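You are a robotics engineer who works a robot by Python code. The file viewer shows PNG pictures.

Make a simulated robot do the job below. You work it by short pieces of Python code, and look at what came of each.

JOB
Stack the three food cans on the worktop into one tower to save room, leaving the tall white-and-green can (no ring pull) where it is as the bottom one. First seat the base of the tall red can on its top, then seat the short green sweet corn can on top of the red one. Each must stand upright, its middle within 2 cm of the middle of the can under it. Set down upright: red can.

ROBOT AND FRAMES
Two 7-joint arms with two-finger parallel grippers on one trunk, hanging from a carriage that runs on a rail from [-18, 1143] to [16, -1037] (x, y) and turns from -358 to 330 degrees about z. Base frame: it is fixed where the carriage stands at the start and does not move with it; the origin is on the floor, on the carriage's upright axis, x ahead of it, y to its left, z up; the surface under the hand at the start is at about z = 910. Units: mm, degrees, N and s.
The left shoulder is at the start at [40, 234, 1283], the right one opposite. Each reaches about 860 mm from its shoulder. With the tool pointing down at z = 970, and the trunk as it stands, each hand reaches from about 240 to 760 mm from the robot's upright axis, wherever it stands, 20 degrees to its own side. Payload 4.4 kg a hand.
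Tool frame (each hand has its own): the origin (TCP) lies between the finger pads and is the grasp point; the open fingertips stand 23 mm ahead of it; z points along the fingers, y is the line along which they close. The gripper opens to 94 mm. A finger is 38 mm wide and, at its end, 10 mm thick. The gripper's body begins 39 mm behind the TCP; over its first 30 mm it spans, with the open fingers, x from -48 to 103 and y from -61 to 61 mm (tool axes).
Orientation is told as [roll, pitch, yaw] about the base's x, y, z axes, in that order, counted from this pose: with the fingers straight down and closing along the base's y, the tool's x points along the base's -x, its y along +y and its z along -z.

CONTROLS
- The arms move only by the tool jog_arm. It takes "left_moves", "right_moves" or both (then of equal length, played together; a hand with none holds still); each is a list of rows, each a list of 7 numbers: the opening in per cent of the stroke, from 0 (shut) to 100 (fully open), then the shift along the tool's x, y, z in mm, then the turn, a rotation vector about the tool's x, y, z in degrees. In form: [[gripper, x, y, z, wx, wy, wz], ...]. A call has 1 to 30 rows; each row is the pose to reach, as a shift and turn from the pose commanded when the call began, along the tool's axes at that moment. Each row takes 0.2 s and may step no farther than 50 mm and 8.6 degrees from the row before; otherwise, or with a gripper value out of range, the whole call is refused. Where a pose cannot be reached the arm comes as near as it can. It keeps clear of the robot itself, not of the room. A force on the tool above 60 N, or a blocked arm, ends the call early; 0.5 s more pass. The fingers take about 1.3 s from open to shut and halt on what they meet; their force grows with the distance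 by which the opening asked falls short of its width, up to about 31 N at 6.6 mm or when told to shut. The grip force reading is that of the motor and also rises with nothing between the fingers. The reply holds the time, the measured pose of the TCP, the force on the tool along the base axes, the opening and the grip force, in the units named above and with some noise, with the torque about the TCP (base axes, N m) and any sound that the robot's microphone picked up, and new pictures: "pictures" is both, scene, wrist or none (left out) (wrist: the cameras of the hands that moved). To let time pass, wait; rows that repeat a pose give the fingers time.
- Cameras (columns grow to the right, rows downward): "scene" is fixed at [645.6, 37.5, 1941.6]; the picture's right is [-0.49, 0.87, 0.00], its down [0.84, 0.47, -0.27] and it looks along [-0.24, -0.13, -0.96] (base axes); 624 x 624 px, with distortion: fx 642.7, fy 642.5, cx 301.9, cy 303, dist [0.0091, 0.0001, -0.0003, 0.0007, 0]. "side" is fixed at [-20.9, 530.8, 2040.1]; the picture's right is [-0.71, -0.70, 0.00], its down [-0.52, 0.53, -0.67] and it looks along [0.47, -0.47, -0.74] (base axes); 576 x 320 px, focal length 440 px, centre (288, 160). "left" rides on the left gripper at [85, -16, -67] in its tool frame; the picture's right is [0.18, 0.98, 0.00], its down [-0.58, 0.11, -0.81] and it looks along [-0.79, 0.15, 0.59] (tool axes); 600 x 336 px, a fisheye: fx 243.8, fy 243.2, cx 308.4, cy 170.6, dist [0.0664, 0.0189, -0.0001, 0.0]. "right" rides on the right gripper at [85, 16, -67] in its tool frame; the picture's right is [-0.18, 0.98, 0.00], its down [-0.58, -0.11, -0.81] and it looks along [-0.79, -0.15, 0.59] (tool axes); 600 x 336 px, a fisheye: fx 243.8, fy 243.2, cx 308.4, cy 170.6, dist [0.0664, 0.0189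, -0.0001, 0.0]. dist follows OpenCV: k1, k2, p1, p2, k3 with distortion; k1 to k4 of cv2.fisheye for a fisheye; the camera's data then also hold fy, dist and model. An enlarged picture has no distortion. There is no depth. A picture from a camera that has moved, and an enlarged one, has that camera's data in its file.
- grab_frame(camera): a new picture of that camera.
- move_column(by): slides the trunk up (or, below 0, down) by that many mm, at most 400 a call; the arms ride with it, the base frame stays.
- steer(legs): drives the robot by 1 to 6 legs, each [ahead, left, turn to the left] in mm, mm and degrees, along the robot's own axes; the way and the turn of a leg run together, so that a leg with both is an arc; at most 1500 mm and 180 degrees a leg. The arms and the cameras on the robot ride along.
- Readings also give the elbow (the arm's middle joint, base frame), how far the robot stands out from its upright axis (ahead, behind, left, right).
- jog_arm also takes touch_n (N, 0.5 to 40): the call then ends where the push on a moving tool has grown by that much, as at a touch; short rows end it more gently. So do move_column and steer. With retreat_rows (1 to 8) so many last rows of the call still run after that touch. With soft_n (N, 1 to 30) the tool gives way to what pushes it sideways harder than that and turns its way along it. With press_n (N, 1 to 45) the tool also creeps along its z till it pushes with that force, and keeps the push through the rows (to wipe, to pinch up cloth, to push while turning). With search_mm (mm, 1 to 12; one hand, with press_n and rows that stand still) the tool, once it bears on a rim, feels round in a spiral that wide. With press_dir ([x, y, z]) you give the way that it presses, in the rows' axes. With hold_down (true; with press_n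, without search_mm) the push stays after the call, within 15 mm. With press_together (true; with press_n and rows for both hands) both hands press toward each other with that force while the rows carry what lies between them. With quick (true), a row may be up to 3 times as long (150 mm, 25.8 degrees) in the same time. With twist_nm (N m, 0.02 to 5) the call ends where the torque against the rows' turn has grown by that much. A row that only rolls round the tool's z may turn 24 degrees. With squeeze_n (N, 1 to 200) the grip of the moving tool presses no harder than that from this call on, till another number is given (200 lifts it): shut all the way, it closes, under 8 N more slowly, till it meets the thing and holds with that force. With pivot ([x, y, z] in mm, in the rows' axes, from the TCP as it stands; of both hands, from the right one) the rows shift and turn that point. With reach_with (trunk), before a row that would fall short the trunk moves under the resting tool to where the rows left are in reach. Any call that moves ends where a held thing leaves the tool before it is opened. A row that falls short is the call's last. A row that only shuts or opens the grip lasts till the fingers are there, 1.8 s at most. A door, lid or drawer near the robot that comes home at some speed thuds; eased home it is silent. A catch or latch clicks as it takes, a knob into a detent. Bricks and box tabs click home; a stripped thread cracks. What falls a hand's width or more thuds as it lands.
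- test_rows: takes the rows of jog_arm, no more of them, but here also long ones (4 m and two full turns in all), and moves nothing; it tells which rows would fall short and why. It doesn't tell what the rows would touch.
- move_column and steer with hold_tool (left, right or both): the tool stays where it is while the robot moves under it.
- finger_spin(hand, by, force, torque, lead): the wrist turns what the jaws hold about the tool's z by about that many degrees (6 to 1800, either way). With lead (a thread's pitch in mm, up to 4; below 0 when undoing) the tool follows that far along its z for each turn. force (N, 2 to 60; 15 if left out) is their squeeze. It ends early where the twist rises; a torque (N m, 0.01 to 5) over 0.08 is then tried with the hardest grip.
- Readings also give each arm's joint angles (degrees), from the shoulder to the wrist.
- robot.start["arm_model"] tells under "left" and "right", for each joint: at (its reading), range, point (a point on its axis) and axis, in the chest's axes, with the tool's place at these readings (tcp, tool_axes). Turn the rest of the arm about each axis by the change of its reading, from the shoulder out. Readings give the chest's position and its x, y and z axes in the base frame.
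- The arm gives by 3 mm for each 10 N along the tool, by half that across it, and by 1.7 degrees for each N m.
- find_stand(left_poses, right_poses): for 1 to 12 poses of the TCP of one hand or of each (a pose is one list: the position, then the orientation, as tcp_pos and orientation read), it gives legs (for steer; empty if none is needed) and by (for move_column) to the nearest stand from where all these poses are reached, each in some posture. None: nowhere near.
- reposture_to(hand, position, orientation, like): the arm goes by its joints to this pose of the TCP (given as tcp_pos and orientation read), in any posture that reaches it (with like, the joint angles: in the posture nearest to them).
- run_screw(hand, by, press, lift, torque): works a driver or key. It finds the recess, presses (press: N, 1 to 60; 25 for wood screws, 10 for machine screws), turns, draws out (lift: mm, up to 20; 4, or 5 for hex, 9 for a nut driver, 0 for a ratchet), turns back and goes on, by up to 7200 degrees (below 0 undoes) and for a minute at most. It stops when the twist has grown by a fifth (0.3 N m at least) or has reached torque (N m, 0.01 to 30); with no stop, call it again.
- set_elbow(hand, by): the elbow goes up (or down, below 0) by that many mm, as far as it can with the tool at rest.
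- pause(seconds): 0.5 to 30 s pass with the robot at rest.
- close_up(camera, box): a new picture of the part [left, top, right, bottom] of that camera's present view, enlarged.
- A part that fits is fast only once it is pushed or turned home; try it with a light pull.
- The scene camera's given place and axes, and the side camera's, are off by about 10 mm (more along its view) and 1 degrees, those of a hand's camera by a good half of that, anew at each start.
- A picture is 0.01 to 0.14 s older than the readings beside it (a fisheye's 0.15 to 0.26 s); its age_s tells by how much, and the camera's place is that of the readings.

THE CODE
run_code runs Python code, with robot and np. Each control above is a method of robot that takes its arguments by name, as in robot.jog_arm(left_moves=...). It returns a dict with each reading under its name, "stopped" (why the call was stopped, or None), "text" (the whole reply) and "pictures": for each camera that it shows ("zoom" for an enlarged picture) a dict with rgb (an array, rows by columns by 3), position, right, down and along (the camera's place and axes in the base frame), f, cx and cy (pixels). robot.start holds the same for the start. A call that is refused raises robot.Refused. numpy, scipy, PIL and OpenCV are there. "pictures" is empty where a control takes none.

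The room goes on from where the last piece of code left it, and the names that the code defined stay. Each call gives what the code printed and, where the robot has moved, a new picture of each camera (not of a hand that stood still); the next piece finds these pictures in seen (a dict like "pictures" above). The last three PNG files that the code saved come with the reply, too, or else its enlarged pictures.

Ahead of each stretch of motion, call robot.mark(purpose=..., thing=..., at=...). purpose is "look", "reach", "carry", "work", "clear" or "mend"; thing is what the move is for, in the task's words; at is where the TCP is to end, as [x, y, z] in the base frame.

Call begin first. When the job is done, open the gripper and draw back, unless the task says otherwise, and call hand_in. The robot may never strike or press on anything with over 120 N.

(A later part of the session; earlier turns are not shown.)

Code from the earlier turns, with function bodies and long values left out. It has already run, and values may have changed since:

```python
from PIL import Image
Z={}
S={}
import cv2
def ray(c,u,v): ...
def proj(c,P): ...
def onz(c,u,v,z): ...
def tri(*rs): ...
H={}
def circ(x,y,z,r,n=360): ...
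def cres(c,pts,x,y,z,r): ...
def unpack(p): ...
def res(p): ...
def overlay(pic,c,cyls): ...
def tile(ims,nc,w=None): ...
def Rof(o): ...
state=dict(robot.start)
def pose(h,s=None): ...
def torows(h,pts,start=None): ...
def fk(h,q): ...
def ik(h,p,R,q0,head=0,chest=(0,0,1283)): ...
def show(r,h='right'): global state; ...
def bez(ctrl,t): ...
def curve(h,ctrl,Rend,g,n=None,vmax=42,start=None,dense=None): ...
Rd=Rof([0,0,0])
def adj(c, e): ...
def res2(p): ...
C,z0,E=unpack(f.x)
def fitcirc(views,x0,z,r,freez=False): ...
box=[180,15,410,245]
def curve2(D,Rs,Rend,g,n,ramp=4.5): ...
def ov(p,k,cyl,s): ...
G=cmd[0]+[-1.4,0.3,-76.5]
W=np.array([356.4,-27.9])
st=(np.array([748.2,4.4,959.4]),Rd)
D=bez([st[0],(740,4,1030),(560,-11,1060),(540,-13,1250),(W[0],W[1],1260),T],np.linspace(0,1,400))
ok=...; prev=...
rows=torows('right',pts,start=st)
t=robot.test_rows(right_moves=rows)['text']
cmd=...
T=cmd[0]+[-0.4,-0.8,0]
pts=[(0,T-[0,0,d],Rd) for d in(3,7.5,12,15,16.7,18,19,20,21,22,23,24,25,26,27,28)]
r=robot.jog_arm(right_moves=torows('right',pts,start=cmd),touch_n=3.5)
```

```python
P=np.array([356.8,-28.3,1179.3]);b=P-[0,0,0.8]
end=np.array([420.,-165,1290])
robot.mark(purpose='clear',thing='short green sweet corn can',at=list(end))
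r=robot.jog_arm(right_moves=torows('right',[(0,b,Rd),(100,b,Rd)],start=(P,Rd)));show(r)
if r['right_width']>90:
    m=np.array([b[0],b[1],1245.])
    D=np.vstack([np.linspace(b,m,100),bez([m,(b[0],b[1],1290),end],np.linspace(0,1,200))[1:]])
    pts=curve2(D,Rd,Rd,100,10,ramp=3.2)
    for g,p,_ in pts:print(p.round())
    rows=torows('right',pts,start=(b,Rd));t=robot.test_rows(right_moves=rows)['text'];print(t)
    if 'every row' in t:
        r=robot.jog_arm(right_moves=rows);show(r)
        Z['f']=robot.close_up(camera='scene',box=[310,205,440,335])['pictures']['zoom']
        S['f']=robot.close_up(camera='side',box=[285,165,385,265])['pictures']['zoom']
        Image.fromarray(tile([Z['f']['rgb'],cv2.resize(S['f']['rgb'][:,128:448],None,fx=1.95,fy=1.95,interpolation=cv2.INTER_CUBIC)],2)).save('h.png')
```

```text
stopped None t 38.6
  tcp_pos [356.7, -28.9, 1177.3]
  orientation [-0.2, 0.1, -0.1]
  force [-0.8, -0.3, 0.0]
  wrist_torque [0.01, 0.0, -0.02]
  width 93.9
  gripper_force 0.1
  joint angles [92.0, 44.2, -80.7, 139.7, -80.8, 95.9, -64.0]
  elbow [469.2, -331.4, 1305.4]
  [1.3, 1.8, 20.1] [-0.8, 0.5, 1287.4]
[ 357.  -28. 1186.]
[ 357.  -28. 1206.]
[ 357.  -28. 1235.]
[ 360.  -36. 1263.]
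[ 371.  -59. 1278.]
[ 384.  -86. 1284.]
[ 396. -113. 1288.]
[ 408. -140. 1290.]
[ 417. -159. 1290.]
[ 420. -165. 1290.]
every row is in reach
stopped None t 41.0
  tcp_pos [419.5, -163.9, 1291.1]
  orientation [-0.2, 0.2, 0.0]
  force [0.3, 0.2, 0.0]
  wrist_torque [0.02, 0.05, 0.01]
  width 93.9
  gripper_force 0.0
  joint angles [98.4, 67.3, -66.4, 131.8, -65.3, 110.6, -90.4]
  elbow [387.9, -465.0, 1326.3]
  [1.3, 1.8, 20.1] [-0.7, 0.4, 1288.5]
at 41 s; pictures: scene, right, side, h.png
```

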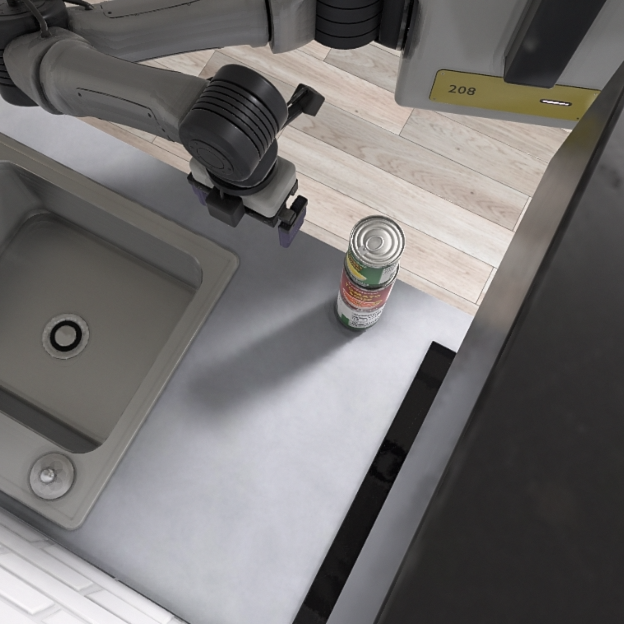

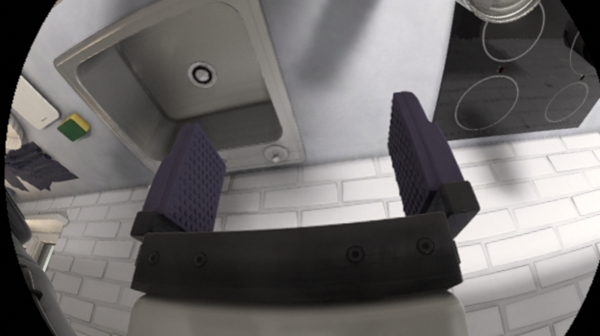

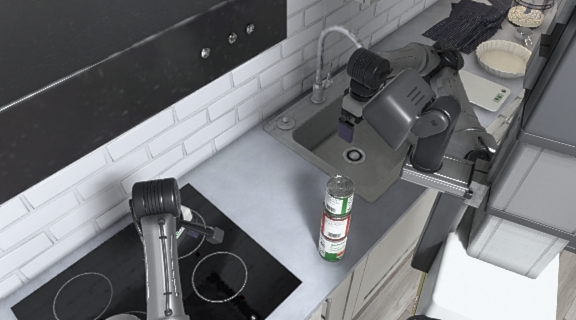

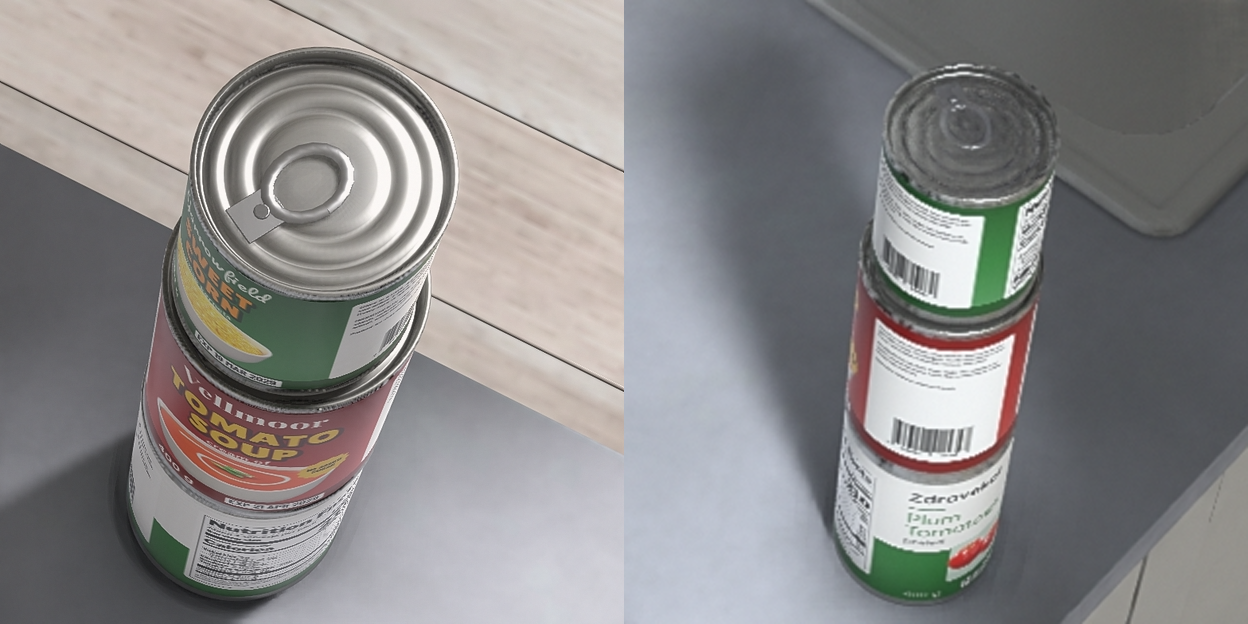

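```python
k=1.95
vz=(Z['f'],'scene',[(190,170),(458,178),(325,47),(325,299)],1)
vs=(S['f'],'side',[((884-624)/k+128,130/k),((1060-624)/k+128,136/k),((970-624)/k+128,63/k),((975-624)/k+128,203/k)],1)
print('corn top',fitcirc([vz,vs],(356,-28),1208,33.8,True))
print('red top',fitcirc([(Z['t1'],'scene',[(163,222),(482,226),(322,73),(322,373)],1),(S['t1'],'side',[((857-624)/k+128,166/k),((1087-624)/k+128,172/k),((968-624)/k+128,76/k),((975-624)/k+128,266/k)],1)],(356,-28),1129,37.5,True))
print('white at start',C['white'])
```

```text
corn top (array([ 356.73,  -30.53, 1213.21]), array([ 0.  ,  0.03,  0.15,  0.34, -0.05,  0.13,  0.4 ,  0.41]))
red top (array([ 356.4 ,  -28.97, 1129.78]), array([ 0.04,  0.12, -0.17,  0.03, -0.13,  0.08,  0.32,  0.29]))
white at start [356.61 -28.72 109.74  37.66]
at 41 s; pictures: none, as the robot has not moved
```

Request:
hand_in()

```text
Handed in.
```

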